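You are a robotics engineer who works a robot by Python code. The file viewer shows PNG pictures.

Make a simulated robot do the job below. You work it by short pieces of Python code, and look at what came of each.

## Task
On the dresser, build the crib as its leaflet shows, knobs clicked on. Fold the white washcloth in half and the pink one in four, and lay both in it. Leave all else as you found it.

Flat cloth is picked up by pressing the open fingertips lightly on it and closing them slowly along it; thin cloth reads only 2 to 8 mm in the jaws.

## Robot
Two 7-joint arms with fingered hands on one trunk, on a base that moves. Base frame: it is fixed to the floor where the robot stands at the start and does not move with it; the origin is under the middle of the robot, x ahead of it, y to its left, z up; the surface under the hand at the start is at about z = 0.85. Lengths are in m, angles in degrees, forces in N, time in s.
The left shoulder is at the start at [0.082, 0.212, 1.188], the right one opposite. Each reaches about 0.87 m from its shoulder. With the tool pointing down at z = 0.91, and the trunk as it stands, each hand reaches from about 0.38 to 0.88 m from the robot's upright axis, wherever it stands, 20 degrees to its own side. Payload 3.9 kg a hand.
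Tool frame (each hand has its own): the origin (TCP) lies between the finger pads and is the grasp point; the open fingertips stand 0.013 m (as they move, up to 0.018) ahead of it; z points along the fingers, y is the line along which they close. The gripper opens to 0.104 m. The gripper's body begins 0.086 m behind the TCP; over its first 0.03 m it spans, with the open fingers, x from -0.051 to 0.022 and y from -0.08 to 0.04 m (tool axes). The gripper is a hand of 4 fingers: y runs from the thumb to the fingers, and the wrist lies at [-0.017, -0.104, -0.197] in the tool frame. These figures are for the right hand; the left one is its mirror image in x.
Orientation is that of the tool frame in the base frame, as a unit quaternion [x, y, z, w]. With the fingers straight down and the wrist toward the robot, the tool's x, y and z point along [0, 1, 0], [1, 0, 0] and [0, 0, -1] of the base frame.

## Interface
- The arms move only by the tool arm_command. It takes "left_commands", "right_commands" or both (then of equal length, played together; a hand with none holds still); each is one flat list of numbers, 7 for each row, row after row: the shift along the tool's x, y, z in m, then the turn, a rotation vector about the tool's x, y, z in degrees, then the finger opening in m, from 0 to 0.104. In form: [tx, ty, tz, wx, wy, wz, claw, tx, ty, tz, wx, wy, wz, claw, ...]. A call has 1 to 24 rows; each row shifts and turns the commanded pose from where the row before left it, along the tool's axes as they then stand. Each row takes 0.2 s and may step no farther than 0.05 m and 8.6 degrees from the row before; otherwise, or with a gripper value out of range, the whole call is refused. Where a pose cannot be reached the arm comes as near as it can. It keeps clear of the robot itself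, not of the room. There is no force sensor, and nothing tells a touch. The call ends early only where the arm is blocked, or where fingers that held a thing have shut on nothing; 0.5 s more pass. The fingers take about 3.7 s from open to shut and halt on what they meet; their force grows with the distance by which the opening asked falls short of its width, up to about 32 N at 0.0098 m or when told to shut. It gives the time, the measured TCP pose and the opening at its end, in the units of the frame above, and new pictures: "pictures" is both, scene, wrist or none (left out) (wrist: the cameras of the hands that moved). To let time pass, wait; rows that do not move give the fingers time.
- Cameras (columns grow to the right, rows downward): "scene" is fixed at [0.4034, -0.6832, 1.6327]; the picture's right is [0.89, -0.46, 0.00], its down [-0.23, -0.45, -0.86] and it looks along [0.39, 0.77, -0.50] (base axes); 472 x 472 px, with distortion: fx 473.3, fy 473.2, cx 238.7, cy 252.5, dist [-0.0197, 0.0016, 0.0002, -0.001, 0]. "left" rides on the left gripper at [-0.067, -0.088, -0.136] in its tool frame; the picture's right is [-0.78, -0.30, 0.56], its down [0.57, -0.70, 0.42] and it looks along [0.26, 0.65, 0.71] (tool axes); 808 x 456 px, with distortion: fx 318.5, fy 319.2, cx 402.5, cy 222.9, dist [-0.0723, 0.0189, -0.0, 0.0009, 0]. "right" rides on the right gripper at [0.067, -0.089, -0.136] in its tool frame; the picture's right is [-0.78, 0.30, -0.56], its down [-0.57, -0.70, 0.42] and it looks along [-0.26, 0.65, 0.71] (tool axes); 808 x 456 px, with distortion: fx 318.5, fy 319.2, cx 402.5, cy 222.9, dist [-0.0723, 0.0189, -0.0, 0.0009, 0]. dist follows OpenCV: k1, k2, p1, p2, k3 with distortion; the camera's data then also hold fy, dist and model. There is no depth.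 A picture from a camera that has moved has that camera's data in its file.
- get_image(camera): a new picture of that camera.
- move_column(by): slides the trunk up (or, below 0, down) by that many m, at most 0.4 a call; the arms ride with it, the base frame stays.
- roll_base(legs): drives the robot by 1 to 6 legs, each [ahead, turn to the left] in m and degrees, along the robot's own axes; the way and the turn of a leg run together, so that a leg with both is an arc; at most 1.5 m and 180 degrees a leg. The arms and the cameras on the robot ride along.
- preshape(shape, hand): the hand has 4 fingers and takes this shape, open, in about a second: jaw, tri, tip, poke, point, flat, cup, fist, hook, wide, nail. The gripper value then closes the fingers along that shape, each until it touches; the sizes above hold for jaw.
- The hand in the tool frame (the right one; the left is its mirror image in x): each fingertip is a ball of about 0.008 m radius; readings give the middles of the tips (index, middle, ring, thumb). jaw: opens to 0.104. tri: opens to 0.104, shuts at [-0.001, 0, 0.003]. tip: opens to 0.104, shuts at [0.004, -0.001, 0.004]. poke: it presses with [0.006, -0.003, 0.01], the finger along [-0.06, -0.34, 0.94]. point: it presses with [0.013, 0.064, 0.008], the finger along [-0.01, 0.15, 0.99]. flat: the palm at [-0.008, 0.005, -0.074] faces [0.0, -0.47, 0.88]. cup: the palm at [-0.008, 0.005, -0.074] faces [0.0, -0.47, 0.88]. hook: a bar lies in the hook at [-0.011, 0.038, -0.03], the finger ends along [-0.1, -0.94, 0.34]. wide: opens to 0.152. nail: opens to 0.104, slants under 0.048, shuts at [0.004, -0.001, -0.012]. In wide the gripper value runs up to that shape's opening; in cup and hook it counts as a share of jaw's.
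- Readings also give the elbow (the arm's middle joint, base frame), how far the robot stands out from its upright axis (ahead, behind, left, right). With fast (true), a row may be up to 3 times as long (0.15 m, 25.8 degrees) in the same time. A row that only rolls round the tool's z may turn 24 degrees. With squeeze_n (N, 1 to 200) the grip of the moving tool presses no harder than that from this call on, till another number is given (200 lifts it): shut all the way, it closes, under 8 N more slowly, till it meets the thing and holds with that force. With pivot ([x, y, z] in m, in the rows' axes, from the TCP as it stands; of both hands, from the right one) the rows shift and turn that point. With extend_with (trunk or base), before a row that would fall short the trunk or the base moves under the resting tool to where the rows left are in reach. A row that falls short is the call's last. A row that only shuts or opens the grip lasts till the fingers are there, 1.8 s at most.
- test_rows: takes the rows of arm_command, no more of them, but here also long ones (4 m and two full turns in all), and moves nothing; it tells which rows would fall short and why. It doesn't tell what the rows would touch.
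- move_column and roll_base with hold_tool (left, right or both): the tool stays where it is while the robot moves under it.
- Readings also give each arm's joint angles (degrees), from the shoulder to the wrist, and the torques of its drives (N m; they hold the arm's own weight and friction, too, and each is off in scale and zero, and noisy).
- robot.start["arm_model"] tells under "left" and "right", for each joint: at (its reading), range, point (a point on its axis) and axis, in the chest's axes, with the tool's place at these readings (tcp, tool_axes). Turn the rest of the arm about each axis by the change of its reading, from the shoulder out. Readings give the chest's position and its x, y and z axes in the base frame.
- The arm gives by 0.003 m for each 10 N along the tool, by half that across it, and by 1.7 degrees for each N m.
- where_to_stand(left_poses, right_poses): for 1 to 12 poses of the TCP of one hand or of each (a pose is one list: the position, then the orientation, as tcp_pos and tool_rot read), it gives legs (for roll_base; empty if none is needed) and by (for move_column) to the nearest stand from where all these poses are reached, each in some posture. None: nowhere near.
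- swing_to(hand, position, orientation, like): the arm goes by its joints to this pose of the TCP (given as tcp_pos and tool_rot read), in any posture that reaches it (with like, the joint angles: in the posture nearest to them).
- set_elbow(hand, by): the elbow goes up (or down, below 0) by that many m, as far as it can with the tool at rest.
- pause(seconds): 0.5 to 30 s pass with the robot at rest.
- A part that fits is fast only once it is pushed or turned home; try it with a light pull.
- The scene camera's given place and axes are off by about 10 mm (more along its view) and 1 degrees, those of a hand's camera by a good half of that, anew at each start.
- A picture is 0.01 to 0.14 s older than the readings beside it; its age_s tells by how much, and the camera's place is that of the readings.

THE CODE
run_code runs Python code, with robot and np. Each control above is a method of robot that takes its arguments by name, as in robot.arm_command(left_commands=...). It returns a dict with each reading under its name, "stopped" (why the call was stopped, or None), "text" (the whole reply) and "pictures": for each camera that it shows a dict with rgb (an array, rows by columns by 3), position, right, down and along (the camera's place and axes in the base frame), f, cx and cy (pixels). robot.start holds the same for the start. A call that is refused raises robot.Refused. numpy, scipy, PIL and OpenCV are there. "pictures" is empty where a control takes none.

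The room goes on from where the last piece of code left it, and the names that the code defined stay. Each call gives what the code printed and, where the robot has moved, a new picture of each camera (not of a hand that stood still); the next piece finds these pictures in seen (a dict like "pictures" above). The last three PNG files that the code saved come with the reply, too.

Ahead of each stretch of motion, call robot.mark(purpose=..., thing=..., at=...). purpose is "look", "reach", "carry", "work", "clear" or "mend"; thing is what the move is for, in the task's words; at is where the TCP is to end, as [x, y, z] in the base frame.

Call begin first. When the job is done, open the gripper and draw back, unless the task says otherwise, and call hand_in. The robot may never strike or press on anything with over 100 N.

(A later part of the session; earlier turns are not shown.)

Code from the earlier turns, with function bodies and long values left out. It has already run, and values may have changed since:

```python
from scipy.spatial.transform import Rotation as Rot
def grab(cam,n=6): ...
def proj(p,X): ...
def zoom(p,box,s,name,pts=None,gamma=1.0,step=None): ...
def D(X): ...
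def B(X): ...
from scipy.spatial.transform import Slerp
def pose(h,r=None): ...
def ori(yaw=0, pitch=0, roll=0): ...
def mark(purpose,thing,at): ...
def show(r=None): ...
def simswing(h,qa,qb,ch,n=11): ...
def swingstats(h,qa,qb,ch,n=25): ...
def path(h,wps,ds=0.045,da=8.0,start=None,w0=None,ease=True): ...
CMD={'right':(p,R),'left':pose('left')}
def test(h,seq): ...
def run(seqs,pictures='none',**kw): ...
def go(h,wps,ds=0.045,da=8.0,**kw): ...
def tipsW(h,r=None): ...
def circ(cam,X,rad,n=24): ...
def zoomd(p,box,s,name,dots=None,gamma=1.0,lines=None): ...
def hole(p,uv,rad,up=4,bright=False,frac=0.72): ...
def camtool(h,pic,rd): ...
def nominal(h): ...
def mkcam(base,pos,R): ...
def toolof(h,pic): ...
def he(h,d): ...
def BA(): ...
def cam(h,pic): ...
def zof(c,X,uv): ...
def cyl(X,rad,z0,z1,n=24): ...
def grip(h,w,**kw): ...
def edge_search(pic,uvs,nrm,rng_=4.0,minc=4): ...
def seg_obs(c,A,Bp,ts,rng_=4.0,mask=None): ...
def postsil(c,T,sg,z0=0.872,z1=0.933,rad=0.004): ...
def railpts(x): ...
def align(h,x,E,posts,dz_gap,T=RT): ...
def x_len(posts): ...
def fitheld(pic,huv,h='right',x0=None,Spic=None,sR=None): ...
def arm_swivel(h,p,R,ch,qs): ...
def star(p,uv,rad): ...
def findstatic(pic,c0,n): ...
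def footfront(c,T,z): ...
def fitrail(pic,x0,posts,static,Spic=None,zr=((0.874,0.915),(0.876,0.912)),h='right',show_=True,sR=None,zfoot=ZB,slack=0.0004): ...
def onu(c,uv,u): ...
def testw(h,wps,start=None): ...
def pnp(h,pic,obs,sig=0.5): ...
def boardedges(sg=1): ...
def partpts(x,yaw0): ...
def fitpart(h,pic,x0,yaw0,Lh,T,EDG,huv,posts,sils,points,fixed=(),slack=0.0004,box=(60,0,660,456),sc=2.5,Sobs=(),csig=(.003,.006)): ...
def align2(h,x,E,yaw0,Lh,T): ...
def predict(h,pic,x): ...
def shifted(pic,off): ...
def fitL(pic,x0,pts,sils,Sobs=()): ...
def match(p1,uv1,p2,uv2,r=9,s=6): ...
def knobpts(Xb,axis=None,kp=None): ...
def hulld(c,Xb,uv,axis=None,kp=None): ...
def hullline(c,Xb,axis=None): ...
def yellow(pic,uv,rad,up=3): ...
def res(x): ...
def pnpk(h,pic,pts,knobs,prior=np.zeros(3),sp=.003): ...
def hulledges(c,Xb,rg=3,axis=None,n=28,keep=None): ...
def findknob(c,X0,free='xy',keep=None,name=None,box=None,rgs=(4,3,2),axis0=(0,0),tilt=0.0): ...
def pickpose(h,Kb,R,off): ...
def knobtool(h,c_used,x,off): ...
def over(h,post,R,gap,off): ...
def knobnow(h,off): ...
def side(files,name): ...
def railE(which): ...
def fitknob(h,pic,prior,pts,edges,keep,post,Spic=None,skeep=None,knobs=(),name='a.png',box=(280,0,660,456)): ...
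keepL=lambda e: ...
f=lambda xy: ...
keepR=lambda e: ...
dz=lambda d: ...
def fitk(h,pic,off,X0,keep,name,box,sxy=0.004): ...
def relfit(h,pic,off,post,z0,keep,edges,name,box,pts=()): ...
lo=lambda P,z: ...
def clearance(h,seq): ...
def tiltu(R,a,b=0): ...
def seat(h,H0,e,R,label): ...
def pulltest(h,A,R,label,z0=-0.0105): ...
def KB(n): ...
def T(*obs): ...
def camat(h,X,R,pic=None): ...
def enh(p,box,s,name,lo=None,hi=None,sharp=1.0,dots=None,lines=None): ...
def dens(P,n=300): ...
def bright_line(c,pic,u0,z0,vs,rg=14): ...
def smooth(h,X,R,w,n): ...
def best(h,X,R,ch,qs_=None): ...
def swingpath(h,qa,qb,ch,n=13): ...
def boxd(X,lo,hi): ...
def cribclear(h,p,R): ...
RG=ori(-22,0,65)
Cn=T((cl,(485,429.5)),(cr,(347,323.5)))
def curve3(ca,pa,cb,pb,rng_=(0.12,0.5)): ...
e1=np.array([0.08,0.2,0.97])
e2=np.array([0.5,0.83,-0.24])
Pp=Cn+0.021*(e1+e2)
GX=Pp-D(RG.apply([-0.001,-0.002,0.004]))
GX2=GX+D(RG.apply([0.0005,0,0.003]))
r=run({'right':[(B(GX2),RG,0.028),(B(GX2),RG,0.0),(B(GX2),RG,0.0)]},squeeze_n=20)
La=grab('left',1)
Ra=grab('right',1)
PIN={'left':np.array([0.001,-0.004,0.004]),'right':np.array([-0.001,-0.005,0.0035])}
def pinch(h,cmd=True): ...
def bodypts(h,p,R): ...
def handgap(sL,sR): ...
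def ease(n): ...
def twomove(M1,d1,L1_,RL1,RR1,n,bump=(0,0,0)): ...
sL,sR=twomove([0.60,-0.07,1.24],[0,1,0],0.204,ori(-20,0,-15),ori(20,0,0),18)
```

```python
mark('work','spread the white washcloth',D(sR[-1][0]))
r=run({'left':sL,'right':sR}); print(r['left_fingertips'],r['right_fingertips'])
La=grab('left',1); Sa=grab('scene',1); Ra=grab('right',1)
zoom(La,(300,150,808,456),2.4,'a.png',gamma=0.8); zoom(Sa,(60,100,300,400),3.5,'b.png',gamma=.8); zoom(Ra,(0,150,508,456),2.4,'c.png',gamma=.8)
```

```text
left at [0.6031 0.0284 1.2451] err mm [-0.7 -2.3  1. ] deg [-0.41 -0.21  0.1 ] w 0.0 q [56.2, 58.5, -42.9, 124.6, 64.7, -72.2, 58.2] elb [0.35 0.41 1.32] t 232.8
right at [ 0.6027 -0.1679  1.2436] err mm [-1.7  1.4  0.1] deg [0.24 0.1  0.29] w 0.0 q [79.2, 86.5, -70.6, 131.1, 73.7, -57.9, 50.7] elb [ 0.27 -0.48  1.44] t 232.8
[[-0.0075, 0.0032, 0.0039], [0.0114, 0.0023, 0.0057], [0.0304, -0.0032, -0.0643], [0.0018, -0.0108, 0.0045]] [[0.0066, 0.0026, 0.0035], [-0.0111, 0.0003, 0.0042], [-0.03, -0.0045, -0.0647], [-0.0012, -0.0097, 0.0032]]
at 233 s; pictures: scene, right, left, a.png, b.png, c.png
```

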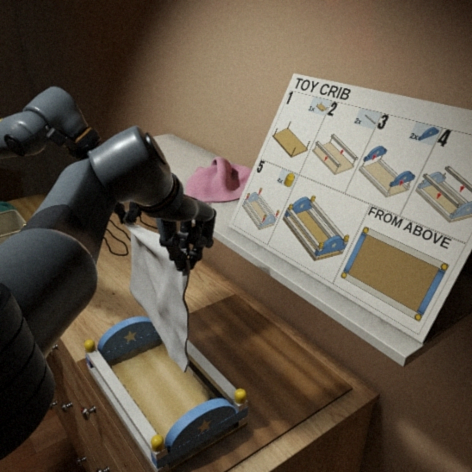

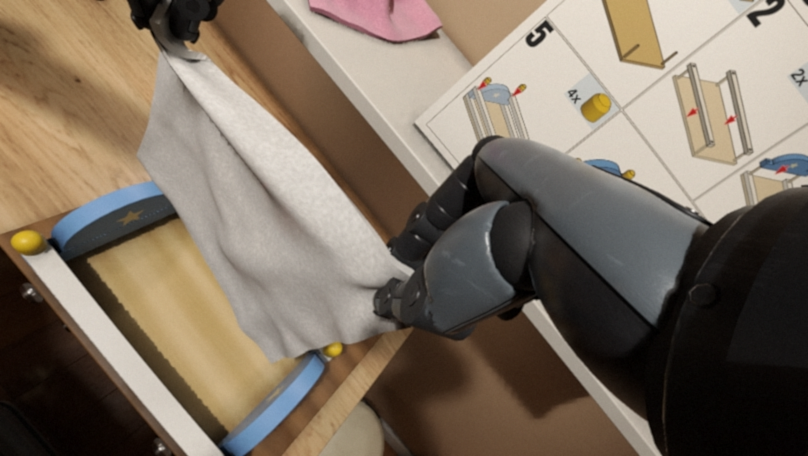

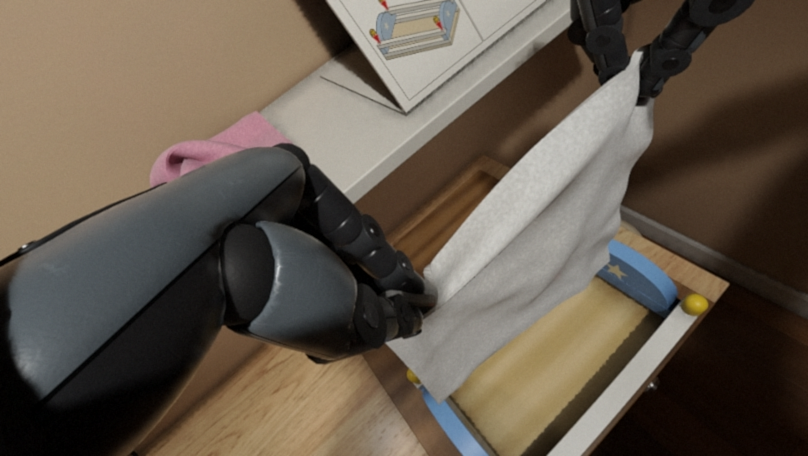

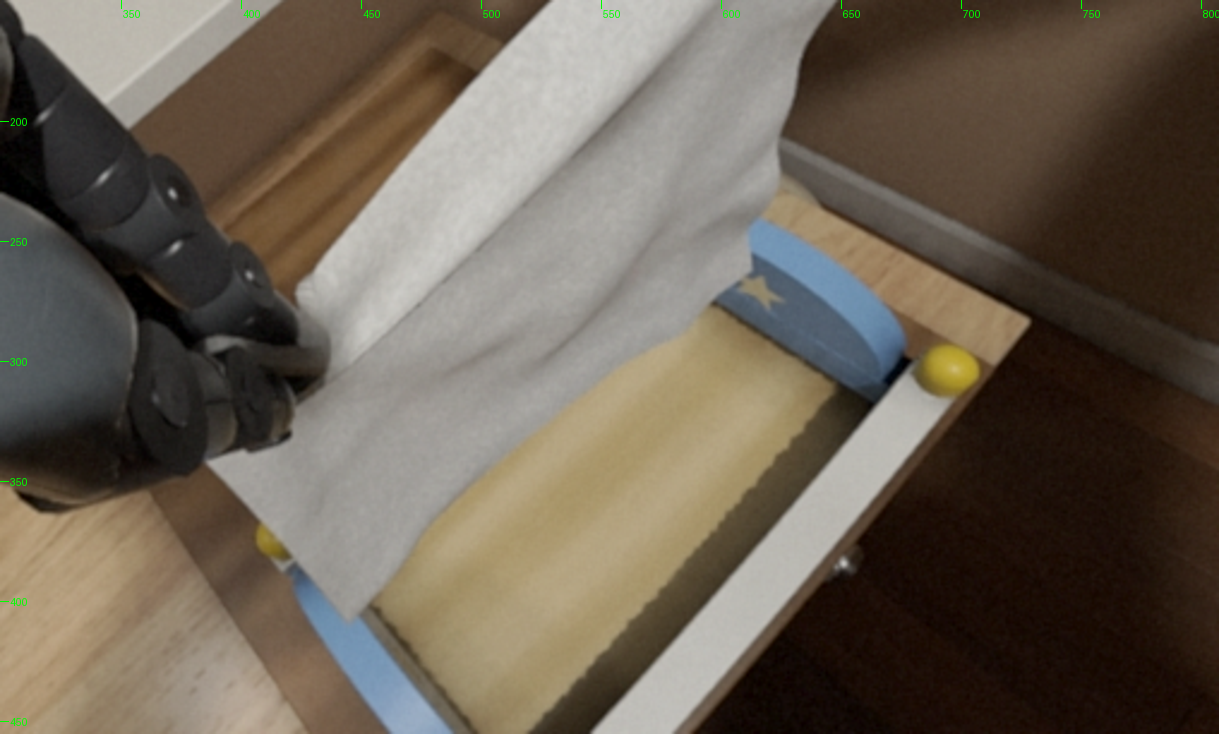

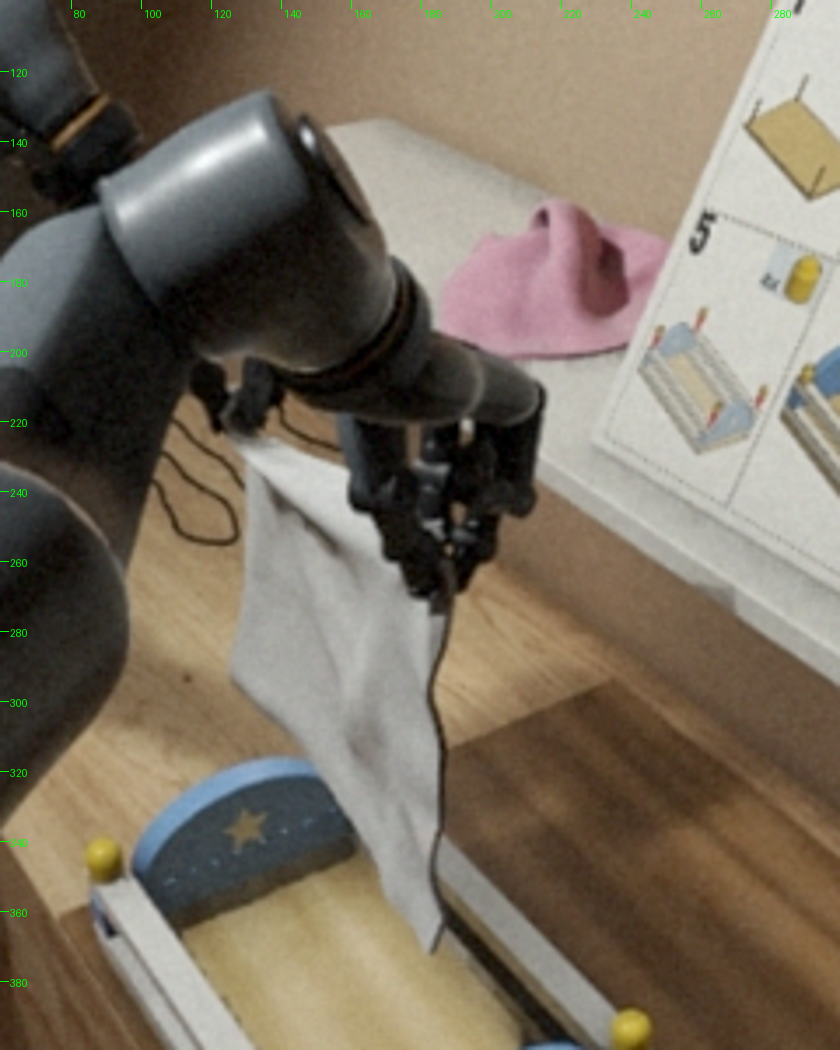

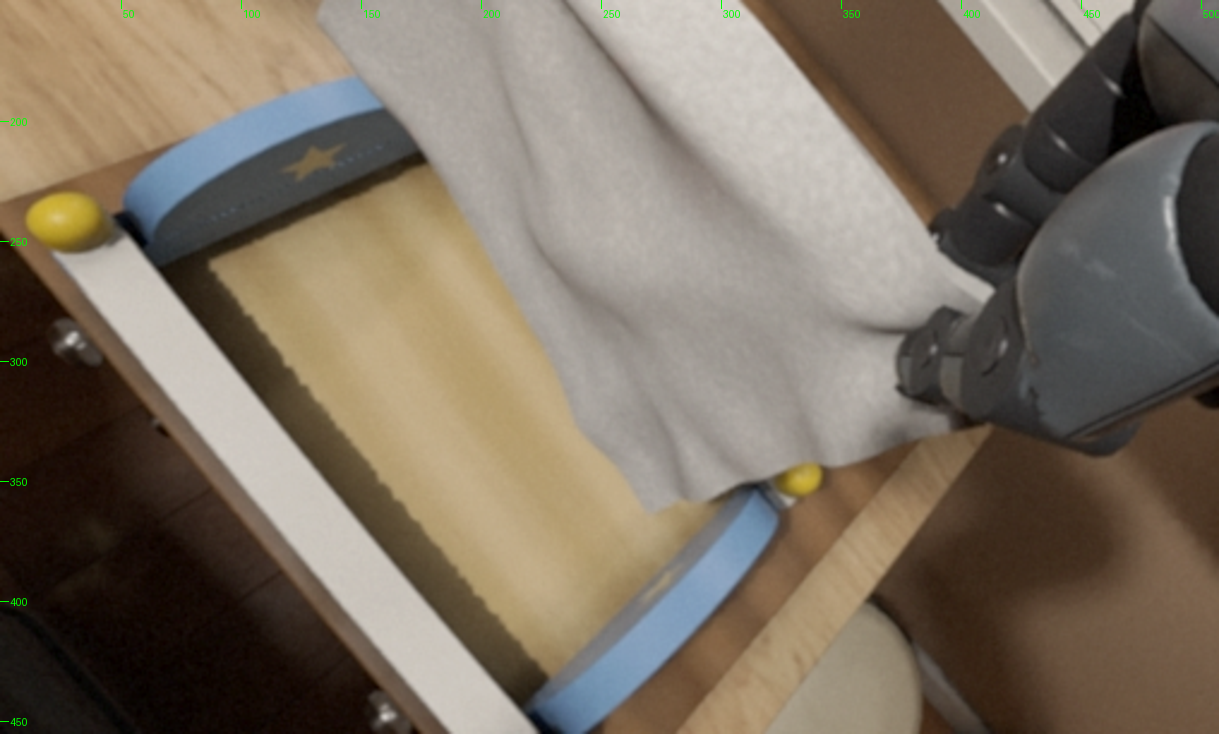

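```python
La=grab('left',2); Sa=grab('scene',2); Ra=grab('right',2)
zoom(Ra,(100,0,260,190),5.5,'a.png',gamma=0.7); zoom(La,(580,20,700,300),4,'b.png',gamma=.8); zoom(La,(360,240,500,420),6,'c.png',gamma=.7)
```

```text
at 234 s; pictures: a.png, b.png, c.png
```

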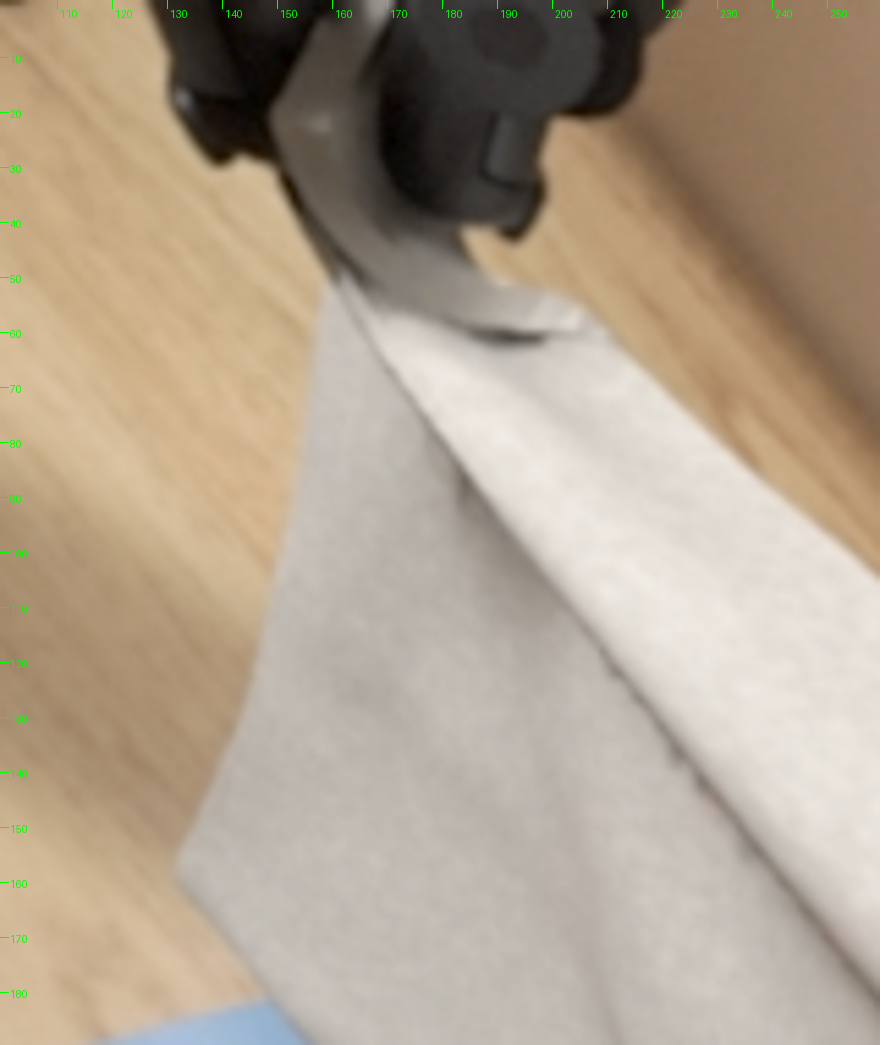

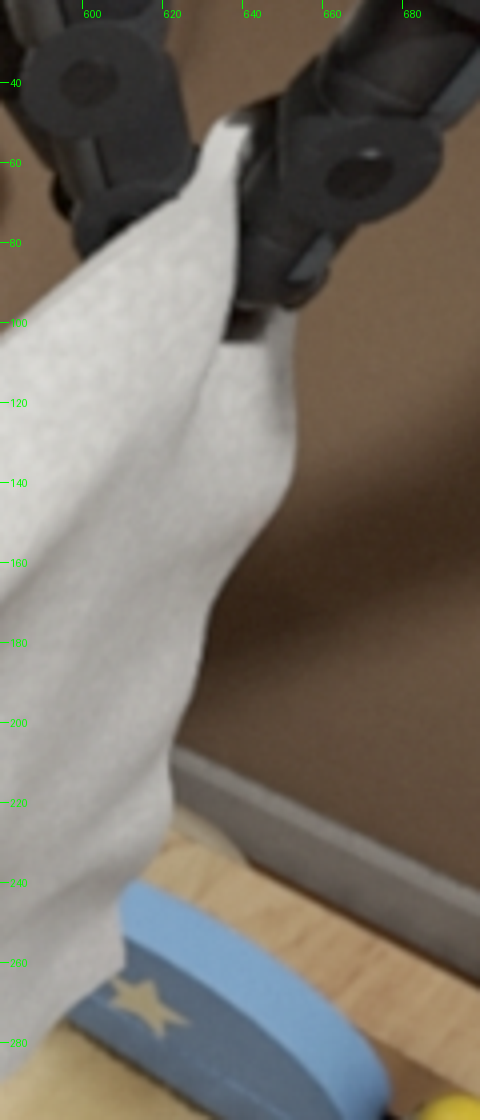

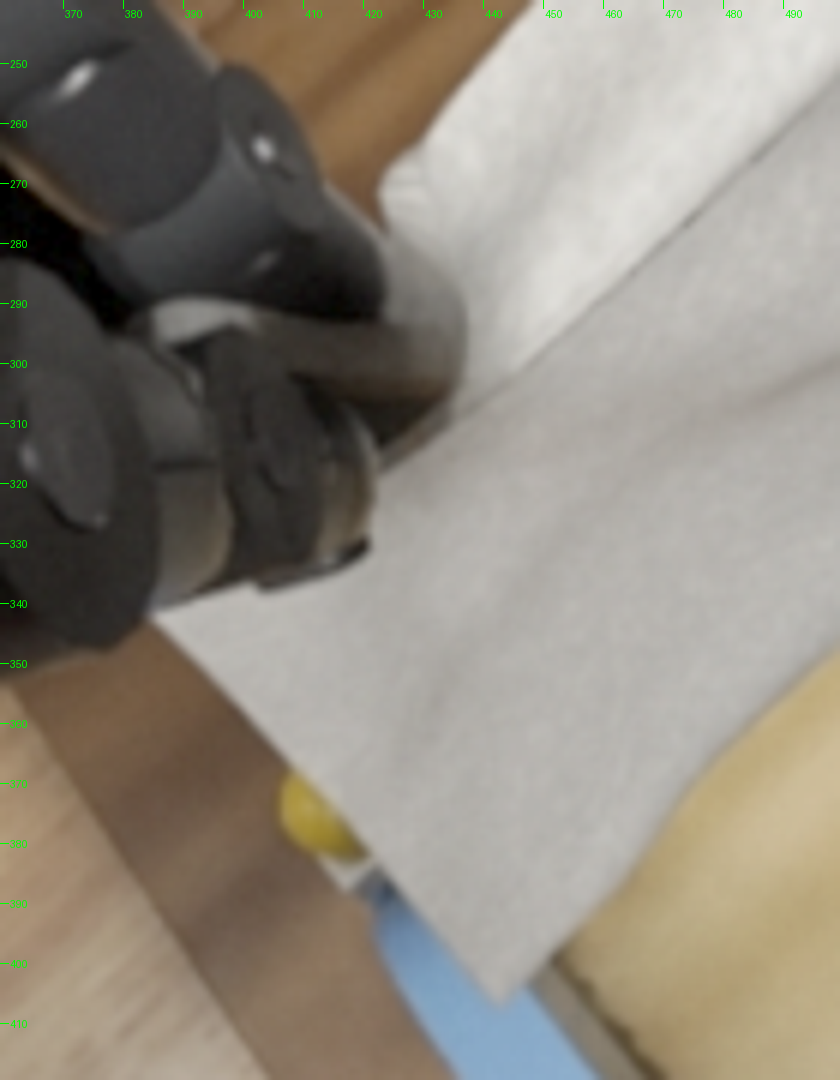

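```python
cl=cam('left',La); cr=cam('right',Ra); cs=cam('scene',Sa)
BL=T((cl,(443,407)),(cr,(131.5,158)))
BR=T((cl,(610.5,261)),(cr,(270,362)))
TLt=T((cl,(435,299)),(cr,(154,20)))
K_=T((cl,(423,269)),(cr,(205,56)))
print(pinch('left',False),pinch('right',False),np.linalg.norm(BL-BR))
zoom(Ra,(220,230,460,400),4.5,'a.png',gamma=0.7); zoom(Sa,(110,200,220,390),5.5,'b.png',gamma=.8)
print(proj(cs,B(np.array([BL,BR]))))
```

```text
[0.5923 0.0659 1.0596] [[0.6, 0.9], [1.1, -0.4]]
[ 0.5806 -0.1711  1.0258] [[0.2, 0.2], [0.2, -0.2]]
[0.5854 0.0159 1.2486] [[-0.2, -0.3], [-0.4, 0.1]]
[0.6112 0.0075 1.2308] [[1.6, 2.1], [2.3, -1.2]]
[0.59929881 0.02964324 1.24095474] [ 0.59832403 -0.17056578  1.24009683] 0.23962791345422363
[[127.40053477 289.02115863]
 [181.18300709 366.98036752]]
at 234 s; pictures: a.png, b.png
```

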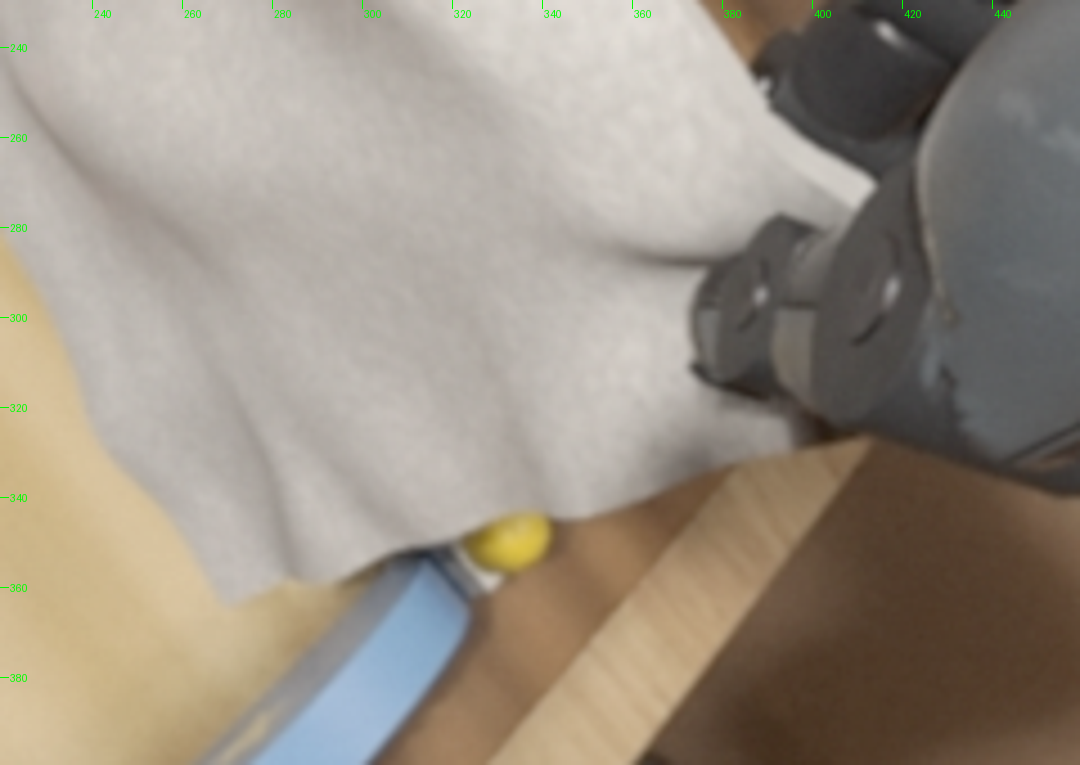

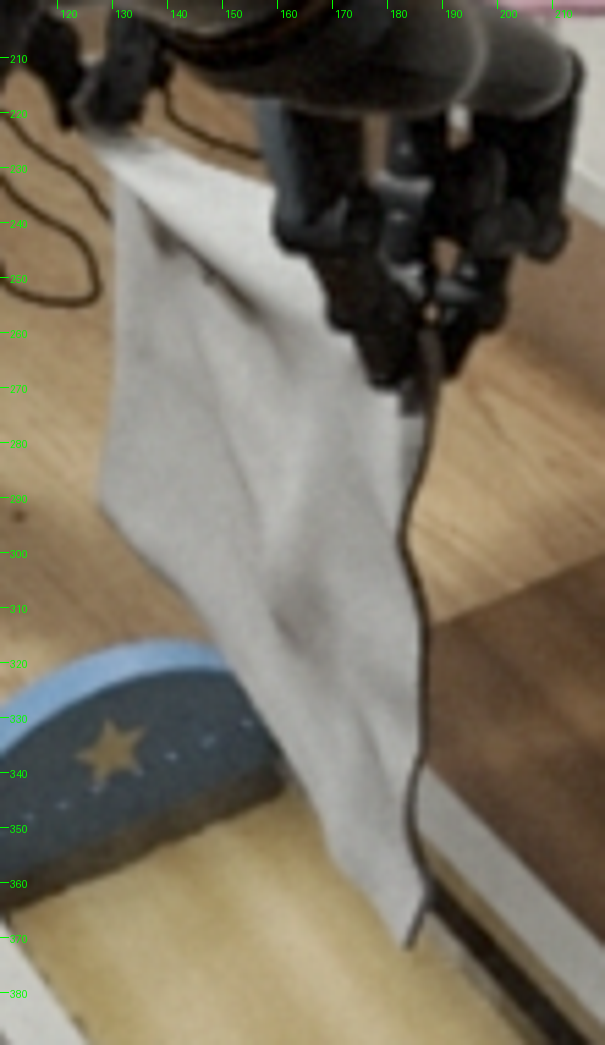

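```python
sL,sR=twomove([0.612,-0.10,1.225],[-0.08,0.22,-0.97],0.19,ori(12,0,-62),ori(-25,0,30),16)
print(test('left',sL),test('right',sR),handgap(sL,sR),clearance('left',sL),clearance('right',sR),D(sL[-1][0]),D(sR[-1][0]))
```

```text
every row is in reach every row is in reach 0.115 0.029 0.041 [ 0.60765951 -0.07522787  1.13541207] [ 0.62377435 -0.12385932  1.32087985]
at 234 s; pictures: scene
```

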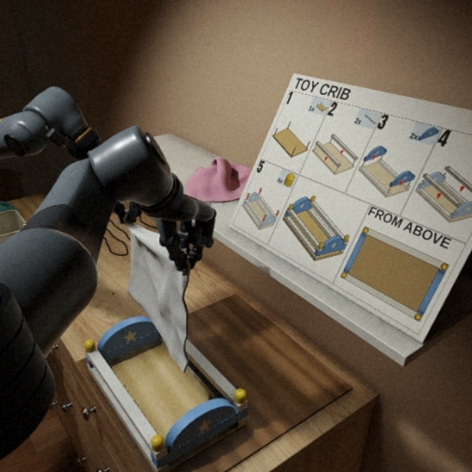

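```python
mark('mend','white washcloth, take the left corner anew',D(sL[-1][0]))
r=run({'left':sL,'right':sR}); print(r['left_fingertips'],r['right_fingertips'])
r=grip('left',0.045)
XL=D(CMD['left'][0]); RL=CMD['left'][1]
r=go('left',[(XL-D(RL.apply([0,0,0.075]))+dz(-0.025),RL,0.05)],0.025)
La=grab('left',1); Sa=grab('scene',1); Ra=grab('right',1)
```

```text
left at [ 0.6077 -0.0764  1.1405] err mm [ 0.1 -1.1  5.1] deg [-0.5  -0.5  -0.13] w 0.0 q [17.1, 27.7, -44.9, 117.5, 3.6, -42.8, 102.7] elb [0.24 0.32 1.12] t 237.8
right at [ 0.624  -0.1233  1.3184] err mm [ 0.3  0.6 -2.5] deg [-0.35  0.01 -0.12] w 0.0 q [79.9, 82.7, -64.6, 133.9, 61.8, -68.5, 113.5] elb [ 0.29 -0.47  1.44] t 237.8
[[-0.0075, 0.0032, 0.0039], [0.0114, 0.0023, 0.0057], [0.0304, -0.0032, -0.0643], [0.0034, -0.0105, 0.004]] [[0.0066, 0.0026, 0.0035], [-0.0111, 0.0003, 0.0042], [-0.03, -0.0045, -0.0647], [-0.0012, -0.0097, 0.0032]]
left at [ 0.6071 -0.0749  1.1362] err mm [-0.6  0.3  0.8] deg [ 0.14 -0.11  0.03] w 0.0456 q [17.0, 27.9, -45.0, 117.4, 3.7, -43.3, 102.5] elb [0.24 0.32 1.11] t 239.8
left at [ 0.5927 -0.0101  1.1459] err mm [-1.1  0.3  0.3] deg [ 0.14 -0.11  0.03] w 0.0495 q [11.7, 39.8, -39.6, 126.2, 11.3, -40.3, 101.2] elb [0.21 0.38 1.14] t 241.0
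at 241 s; pictures: scene, right, left
```

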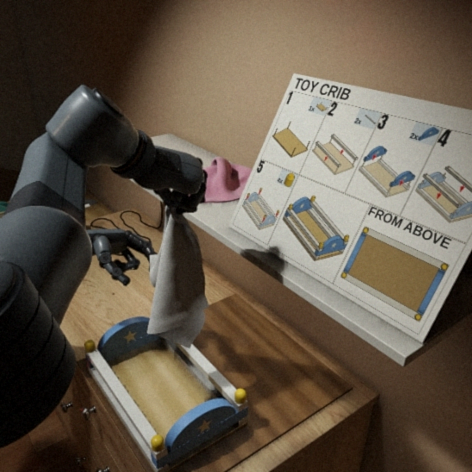

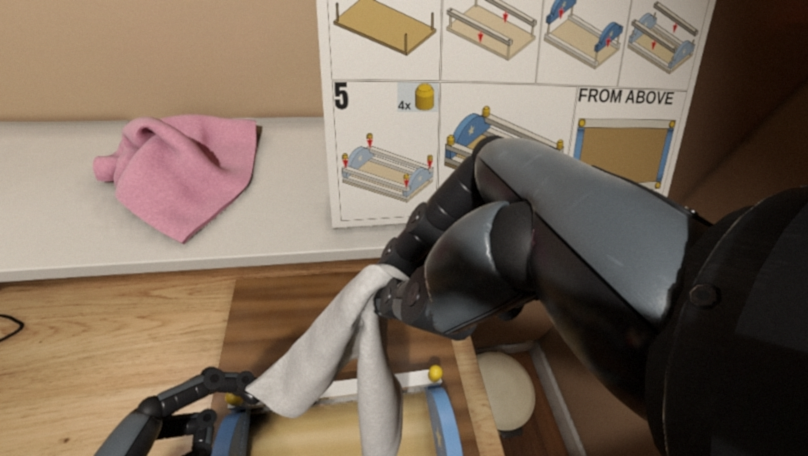

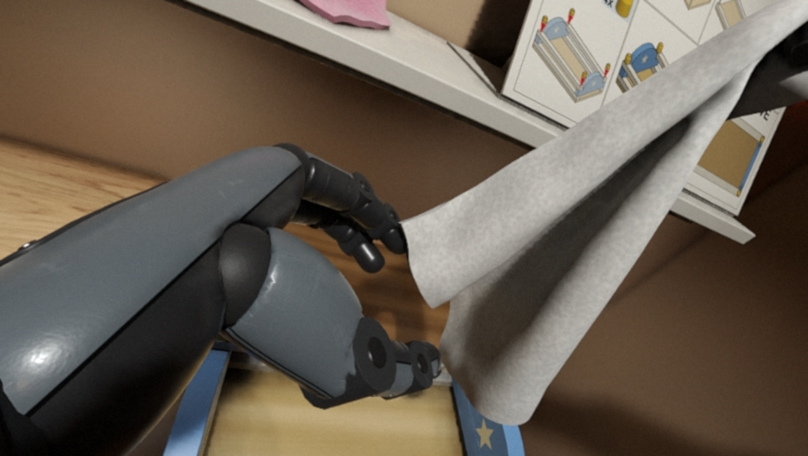

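```python
La=grab('left',2); Sa=grab('scene',2); Ra=grab('right',2)
zoom(La,(340,160,560,380),5,'a.png',gamma=0.8); zoom(Sa,(90,190,230,370),6,'b.png',gamma=.8); zoom(Ra,(190,290,420,456),5,'c.png',gamma=.8)
```

```text
at 244 s; pictures: a.png, b.png, c.png
```

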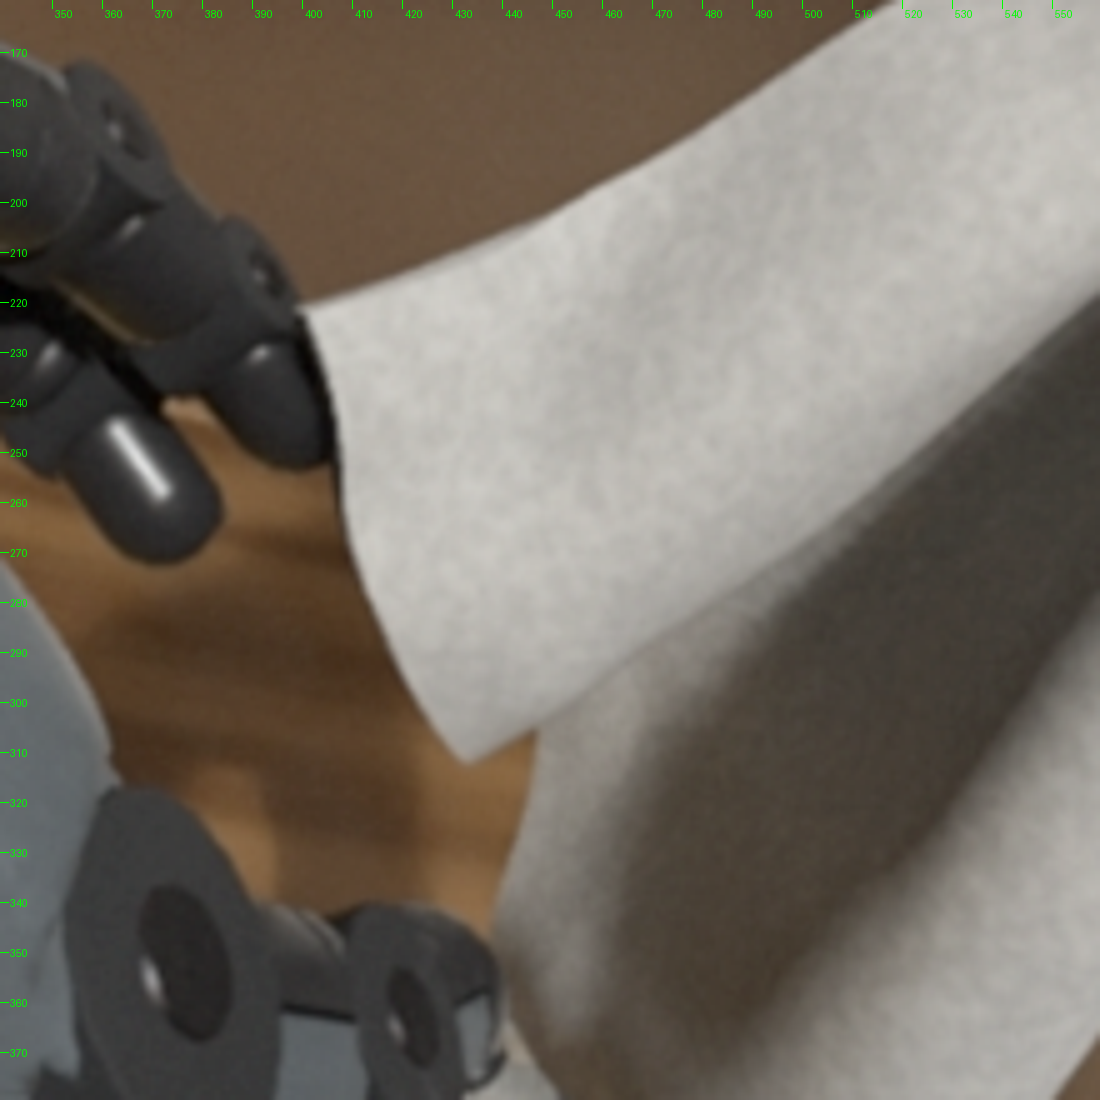

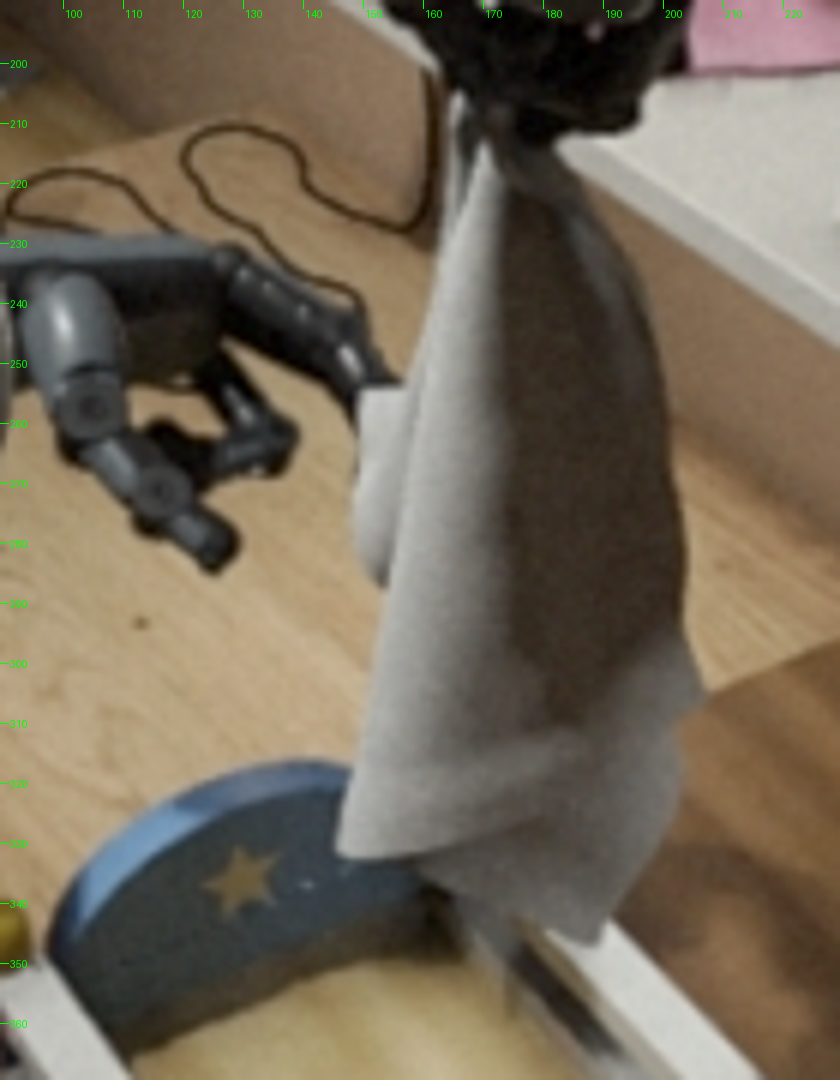

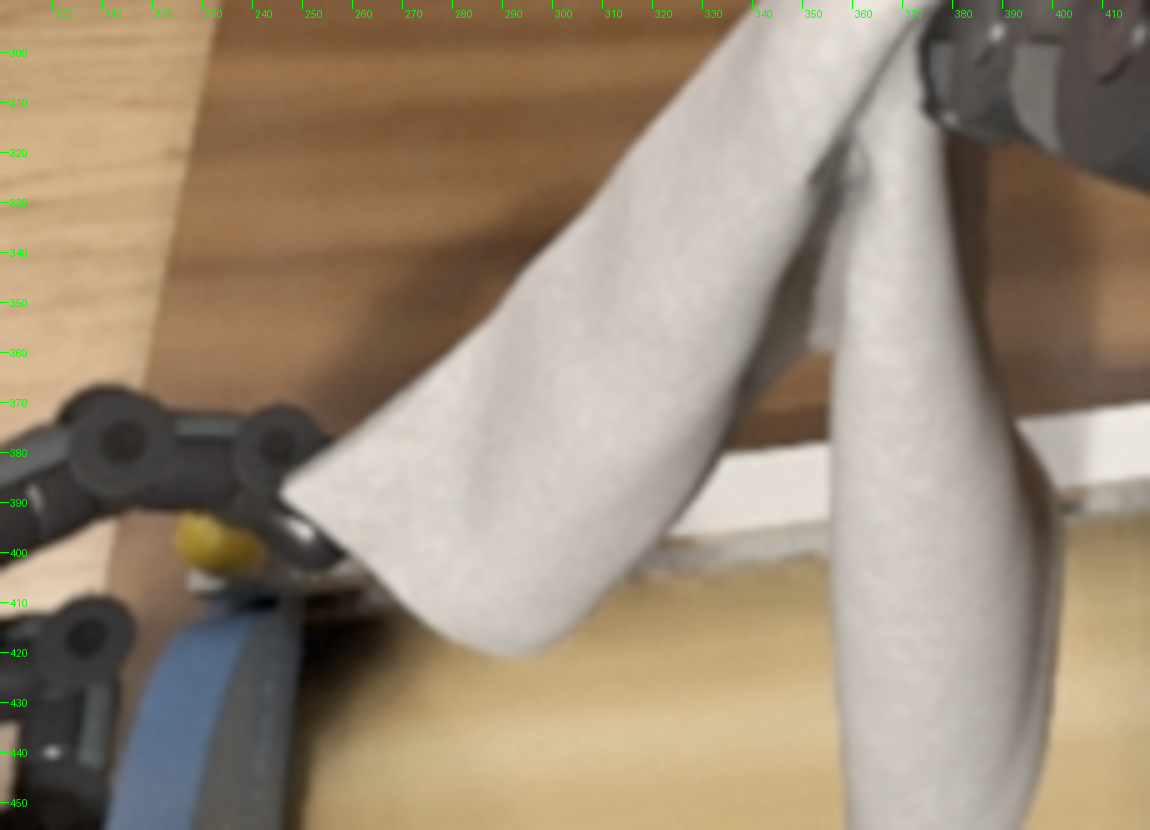

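```python
cl=cam('left',La); cr=cam('right',Ra); cs=cam('scene',Sa)
Cn=T((cl,(398.5,221.5)),(cr,(245.5,388)))
h_=curve3(cl,[(420,214),(447,204),(470,190),(515,162)],cr,[(245.5,388),(266,372),(288,353),(295,342),(308,329),(320,312),(340,290)])
l_=curve3(cl,[(405,238),(408,262),(417,290),(433,312)],cr,[(245.5,388),(258,399),(270,410),(282,418),(292,421),(302,418),(310,410)])
print(D(tipsW('left')).round(4)); print(D(RL.apply(np.eye(3))).round(2))
print(np.linalg.norm(Cn-pinch('right',False)))
```

```text
[ 0.6199 -0.0032  1.1717] [[0.3, 0.5], [-0.3, -0.3]]
(420, 214) [ 0.724  -0.0662  1.1074] 0.0
(447, 204) [ 0.6375 -0.0322  1.1801] 0.0
(470, 190) [ 0.6321 -0.0362  1.1963] 0.0
(515, 162) [ 0.6328 -0.0496  1.22  ] 0.1
(405, 238) [ 0.6151 -0.0087  1.1662] 0.1
(408, 262) [ 0.6095 -0.0151  1.155 ] 0.1
(417, 290) [ 0.6016 -0.0253  1.1431] 0.1
(433, 312) [ 0.5982 -0.0418  1.1304] 0.1
[[ 0.6271 -0.0114  1.1525]
 [ 0.6247 -0.0016  1.1348]
 [ 0.5729  0.0489  1.1452]
 [ 0.56   -0.0188  1.1443]]
[[-0.1   0.46 -0.88]
 [ 0.98  0.21 -0.  ]
 [ 0.18 -0.86 -0.47]]
0.1869541592332561
at 244 s; pictures: none, as the robot has not moved
```

```python
r=go('left',[(np.array([0.598,0.008,1.11]),RL,0.05)],0.015)
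robot.pause(seconds=1.0)
La=grab('left',2); Sa=grab('scene',2); Ra=grab('right',2)
zoom(La,(340,160,560,380),5,'a.png',gamma=0.8); zoom(Ra,(190,290,420,456),5,'c.png',gamma=.8)
```

```text
left at [0.5974 0.0088 1.1104] err mm [-0.6  0.8  0.4] deg [ 0.11 -0.08 -0.1 ] w 0.0495 q [8.6, 41.3, -39.4, 122.4, 11.5, -33.4, 99.6] elb [0.19 0.39 1.14] t 245.5
at 247 s; pictures: scene, left, a.png, c.png
```

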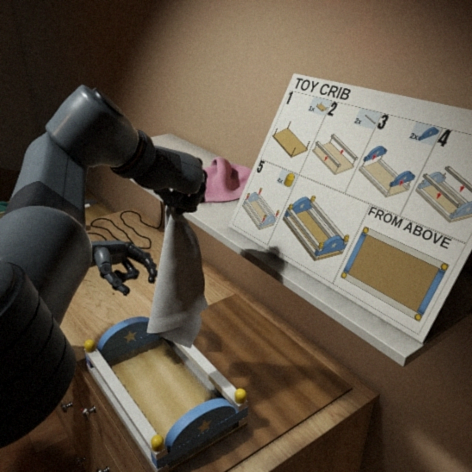

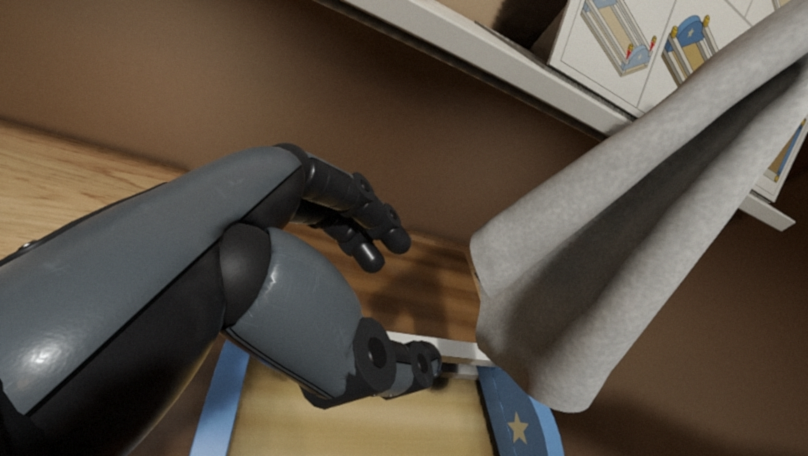

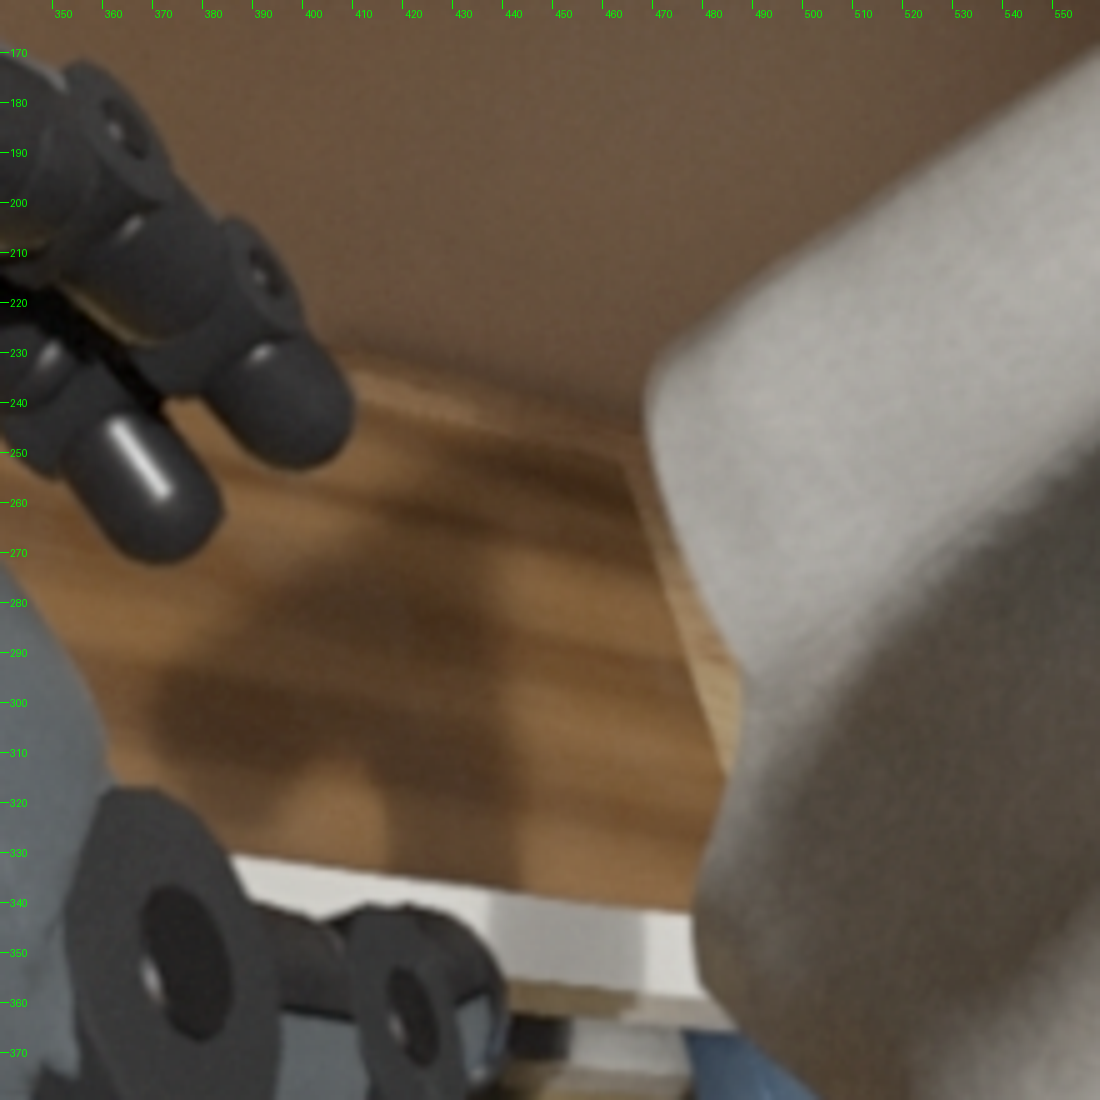

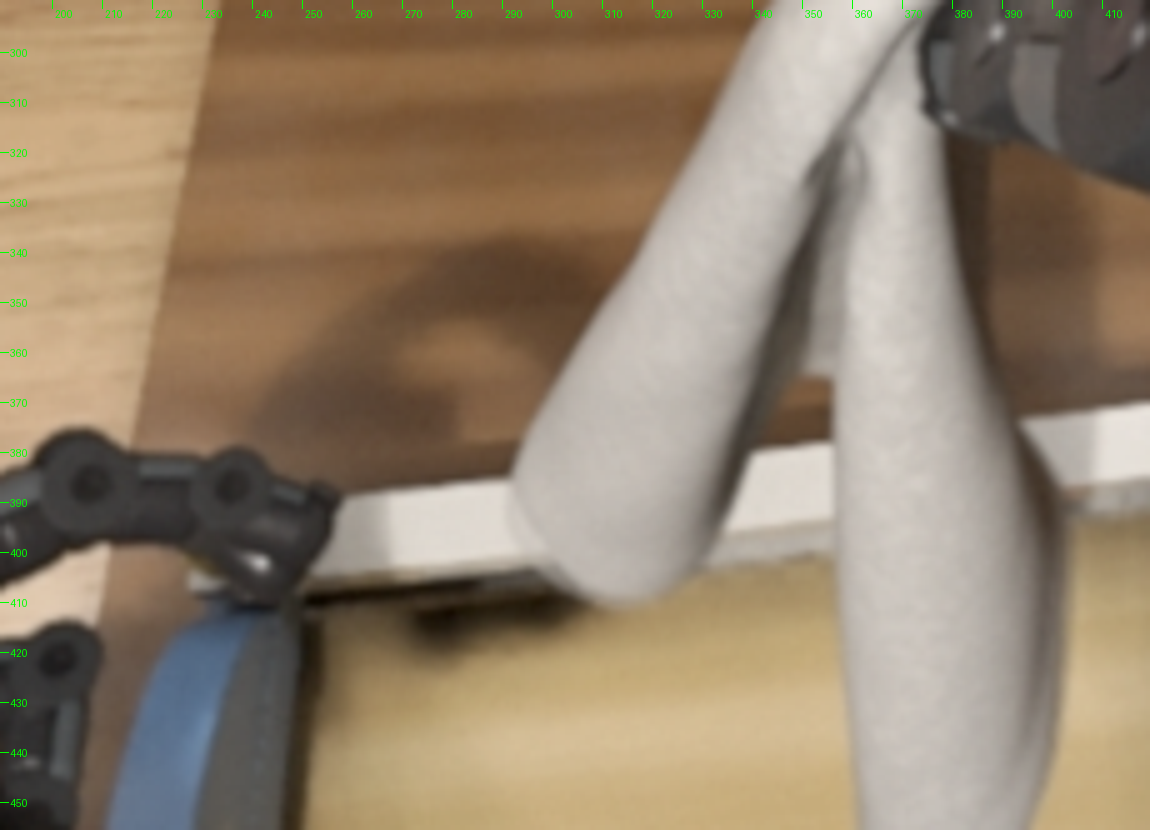

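```python
XR=np.array([0.585,-0.135,1.315]); RR=ori(58,0,25)
sR=smooth('right',XR,RR,0.,14); print(test('right',sR),clearance('right',sR),handgap([(CMD['left'][0],CMD['left'][1])]*len(sR),sR))
mark('mend','white washcloth, turn its corner to the left hand',XR)
r=run({'right':sR}); print(r['right_fingertips'])
robot.pause(seconds=1.0)
La=grab('left',2); Sa=grab('scene',2); Ra=grab('right',2)
zoom(La,(380,180,620,420),4.5,'a.png',gamma=0.8); zoom(Ra,(190,290,420,456),5,'c.png',gamma=.8)
```

```text
every row is in reach 0.083 0.197
Traceback (most recent call last):
  File "code154", line 4, in <module>
    r=run({'right':sR}); print(r['right_fingertips'])
  File "code14", line 9, in run
    r=upd(robot.arm_command(pictures=pictures,**args,**kw))
          ~~~~~~~~~~~~~~~~~^^^^^^^^^^^^^^^^^^^^^^^^^^^^^^^
Refused: row 6 steps farther than a row can; nothing moved
at 251 s; pictures: scene
```

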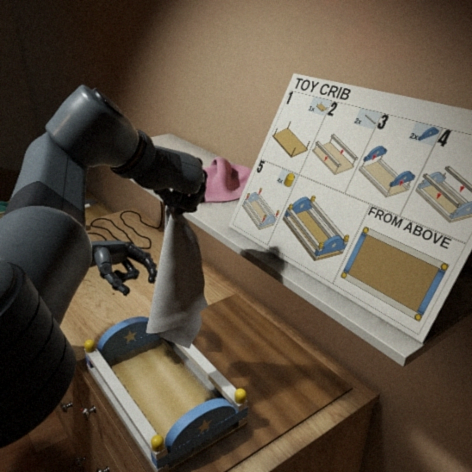

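```python
def smooth(h,X,R,w,n):
    p0,R0=CMD[h]; sl=Slerp([0,1],Rot.concatenate([R0,R]))
    n=max(n,int(np.ceil(1.8*np.degrees((R0.inv()*R).magnitude())/8.5)),int(np.ceil(1.8*np.linalg.norm(B(X)-p0)/0.049)))
    return [(p0+(B(X)-p0)*k,sl(min(k,1)),w) for k in ease(n)]
sR=smooth('right',XR,RR,0.,14); print(len(sR))
r=run({'right':sR}); print(r['right_fingertips'])
robot.pause(seconds=1.0)
La=grab('left',2); Sa=grab('scene',2); Ra=grab('right',2)
zoom(La,(380,180,620,420),4.5,'a.png',gamma=0.8); zoom(Ra,(190,290,420,456),5,'c.png',gamma=.8)
```

```text
18
right at [ 0.5844 -0.135   1.3145] err mm [-0.6  0.  -0.5] deg [0.04 0.03 0.15] w 0.0 q [75.5, 74.8, -51.6, 102.1, 129.5, -71.9, -4.5] elb [ 0.32 -0.46  1.42] t 255.8
[[0.0066, 0.0026, 0.0035], [-0.0111, 0.0003, 0.0042], [-0.03, -0.0045, -0.0647], [-0.0012, -0.0097, 0.0032]]
at 257 s; pictures: scene, right, a.png, c.png
```

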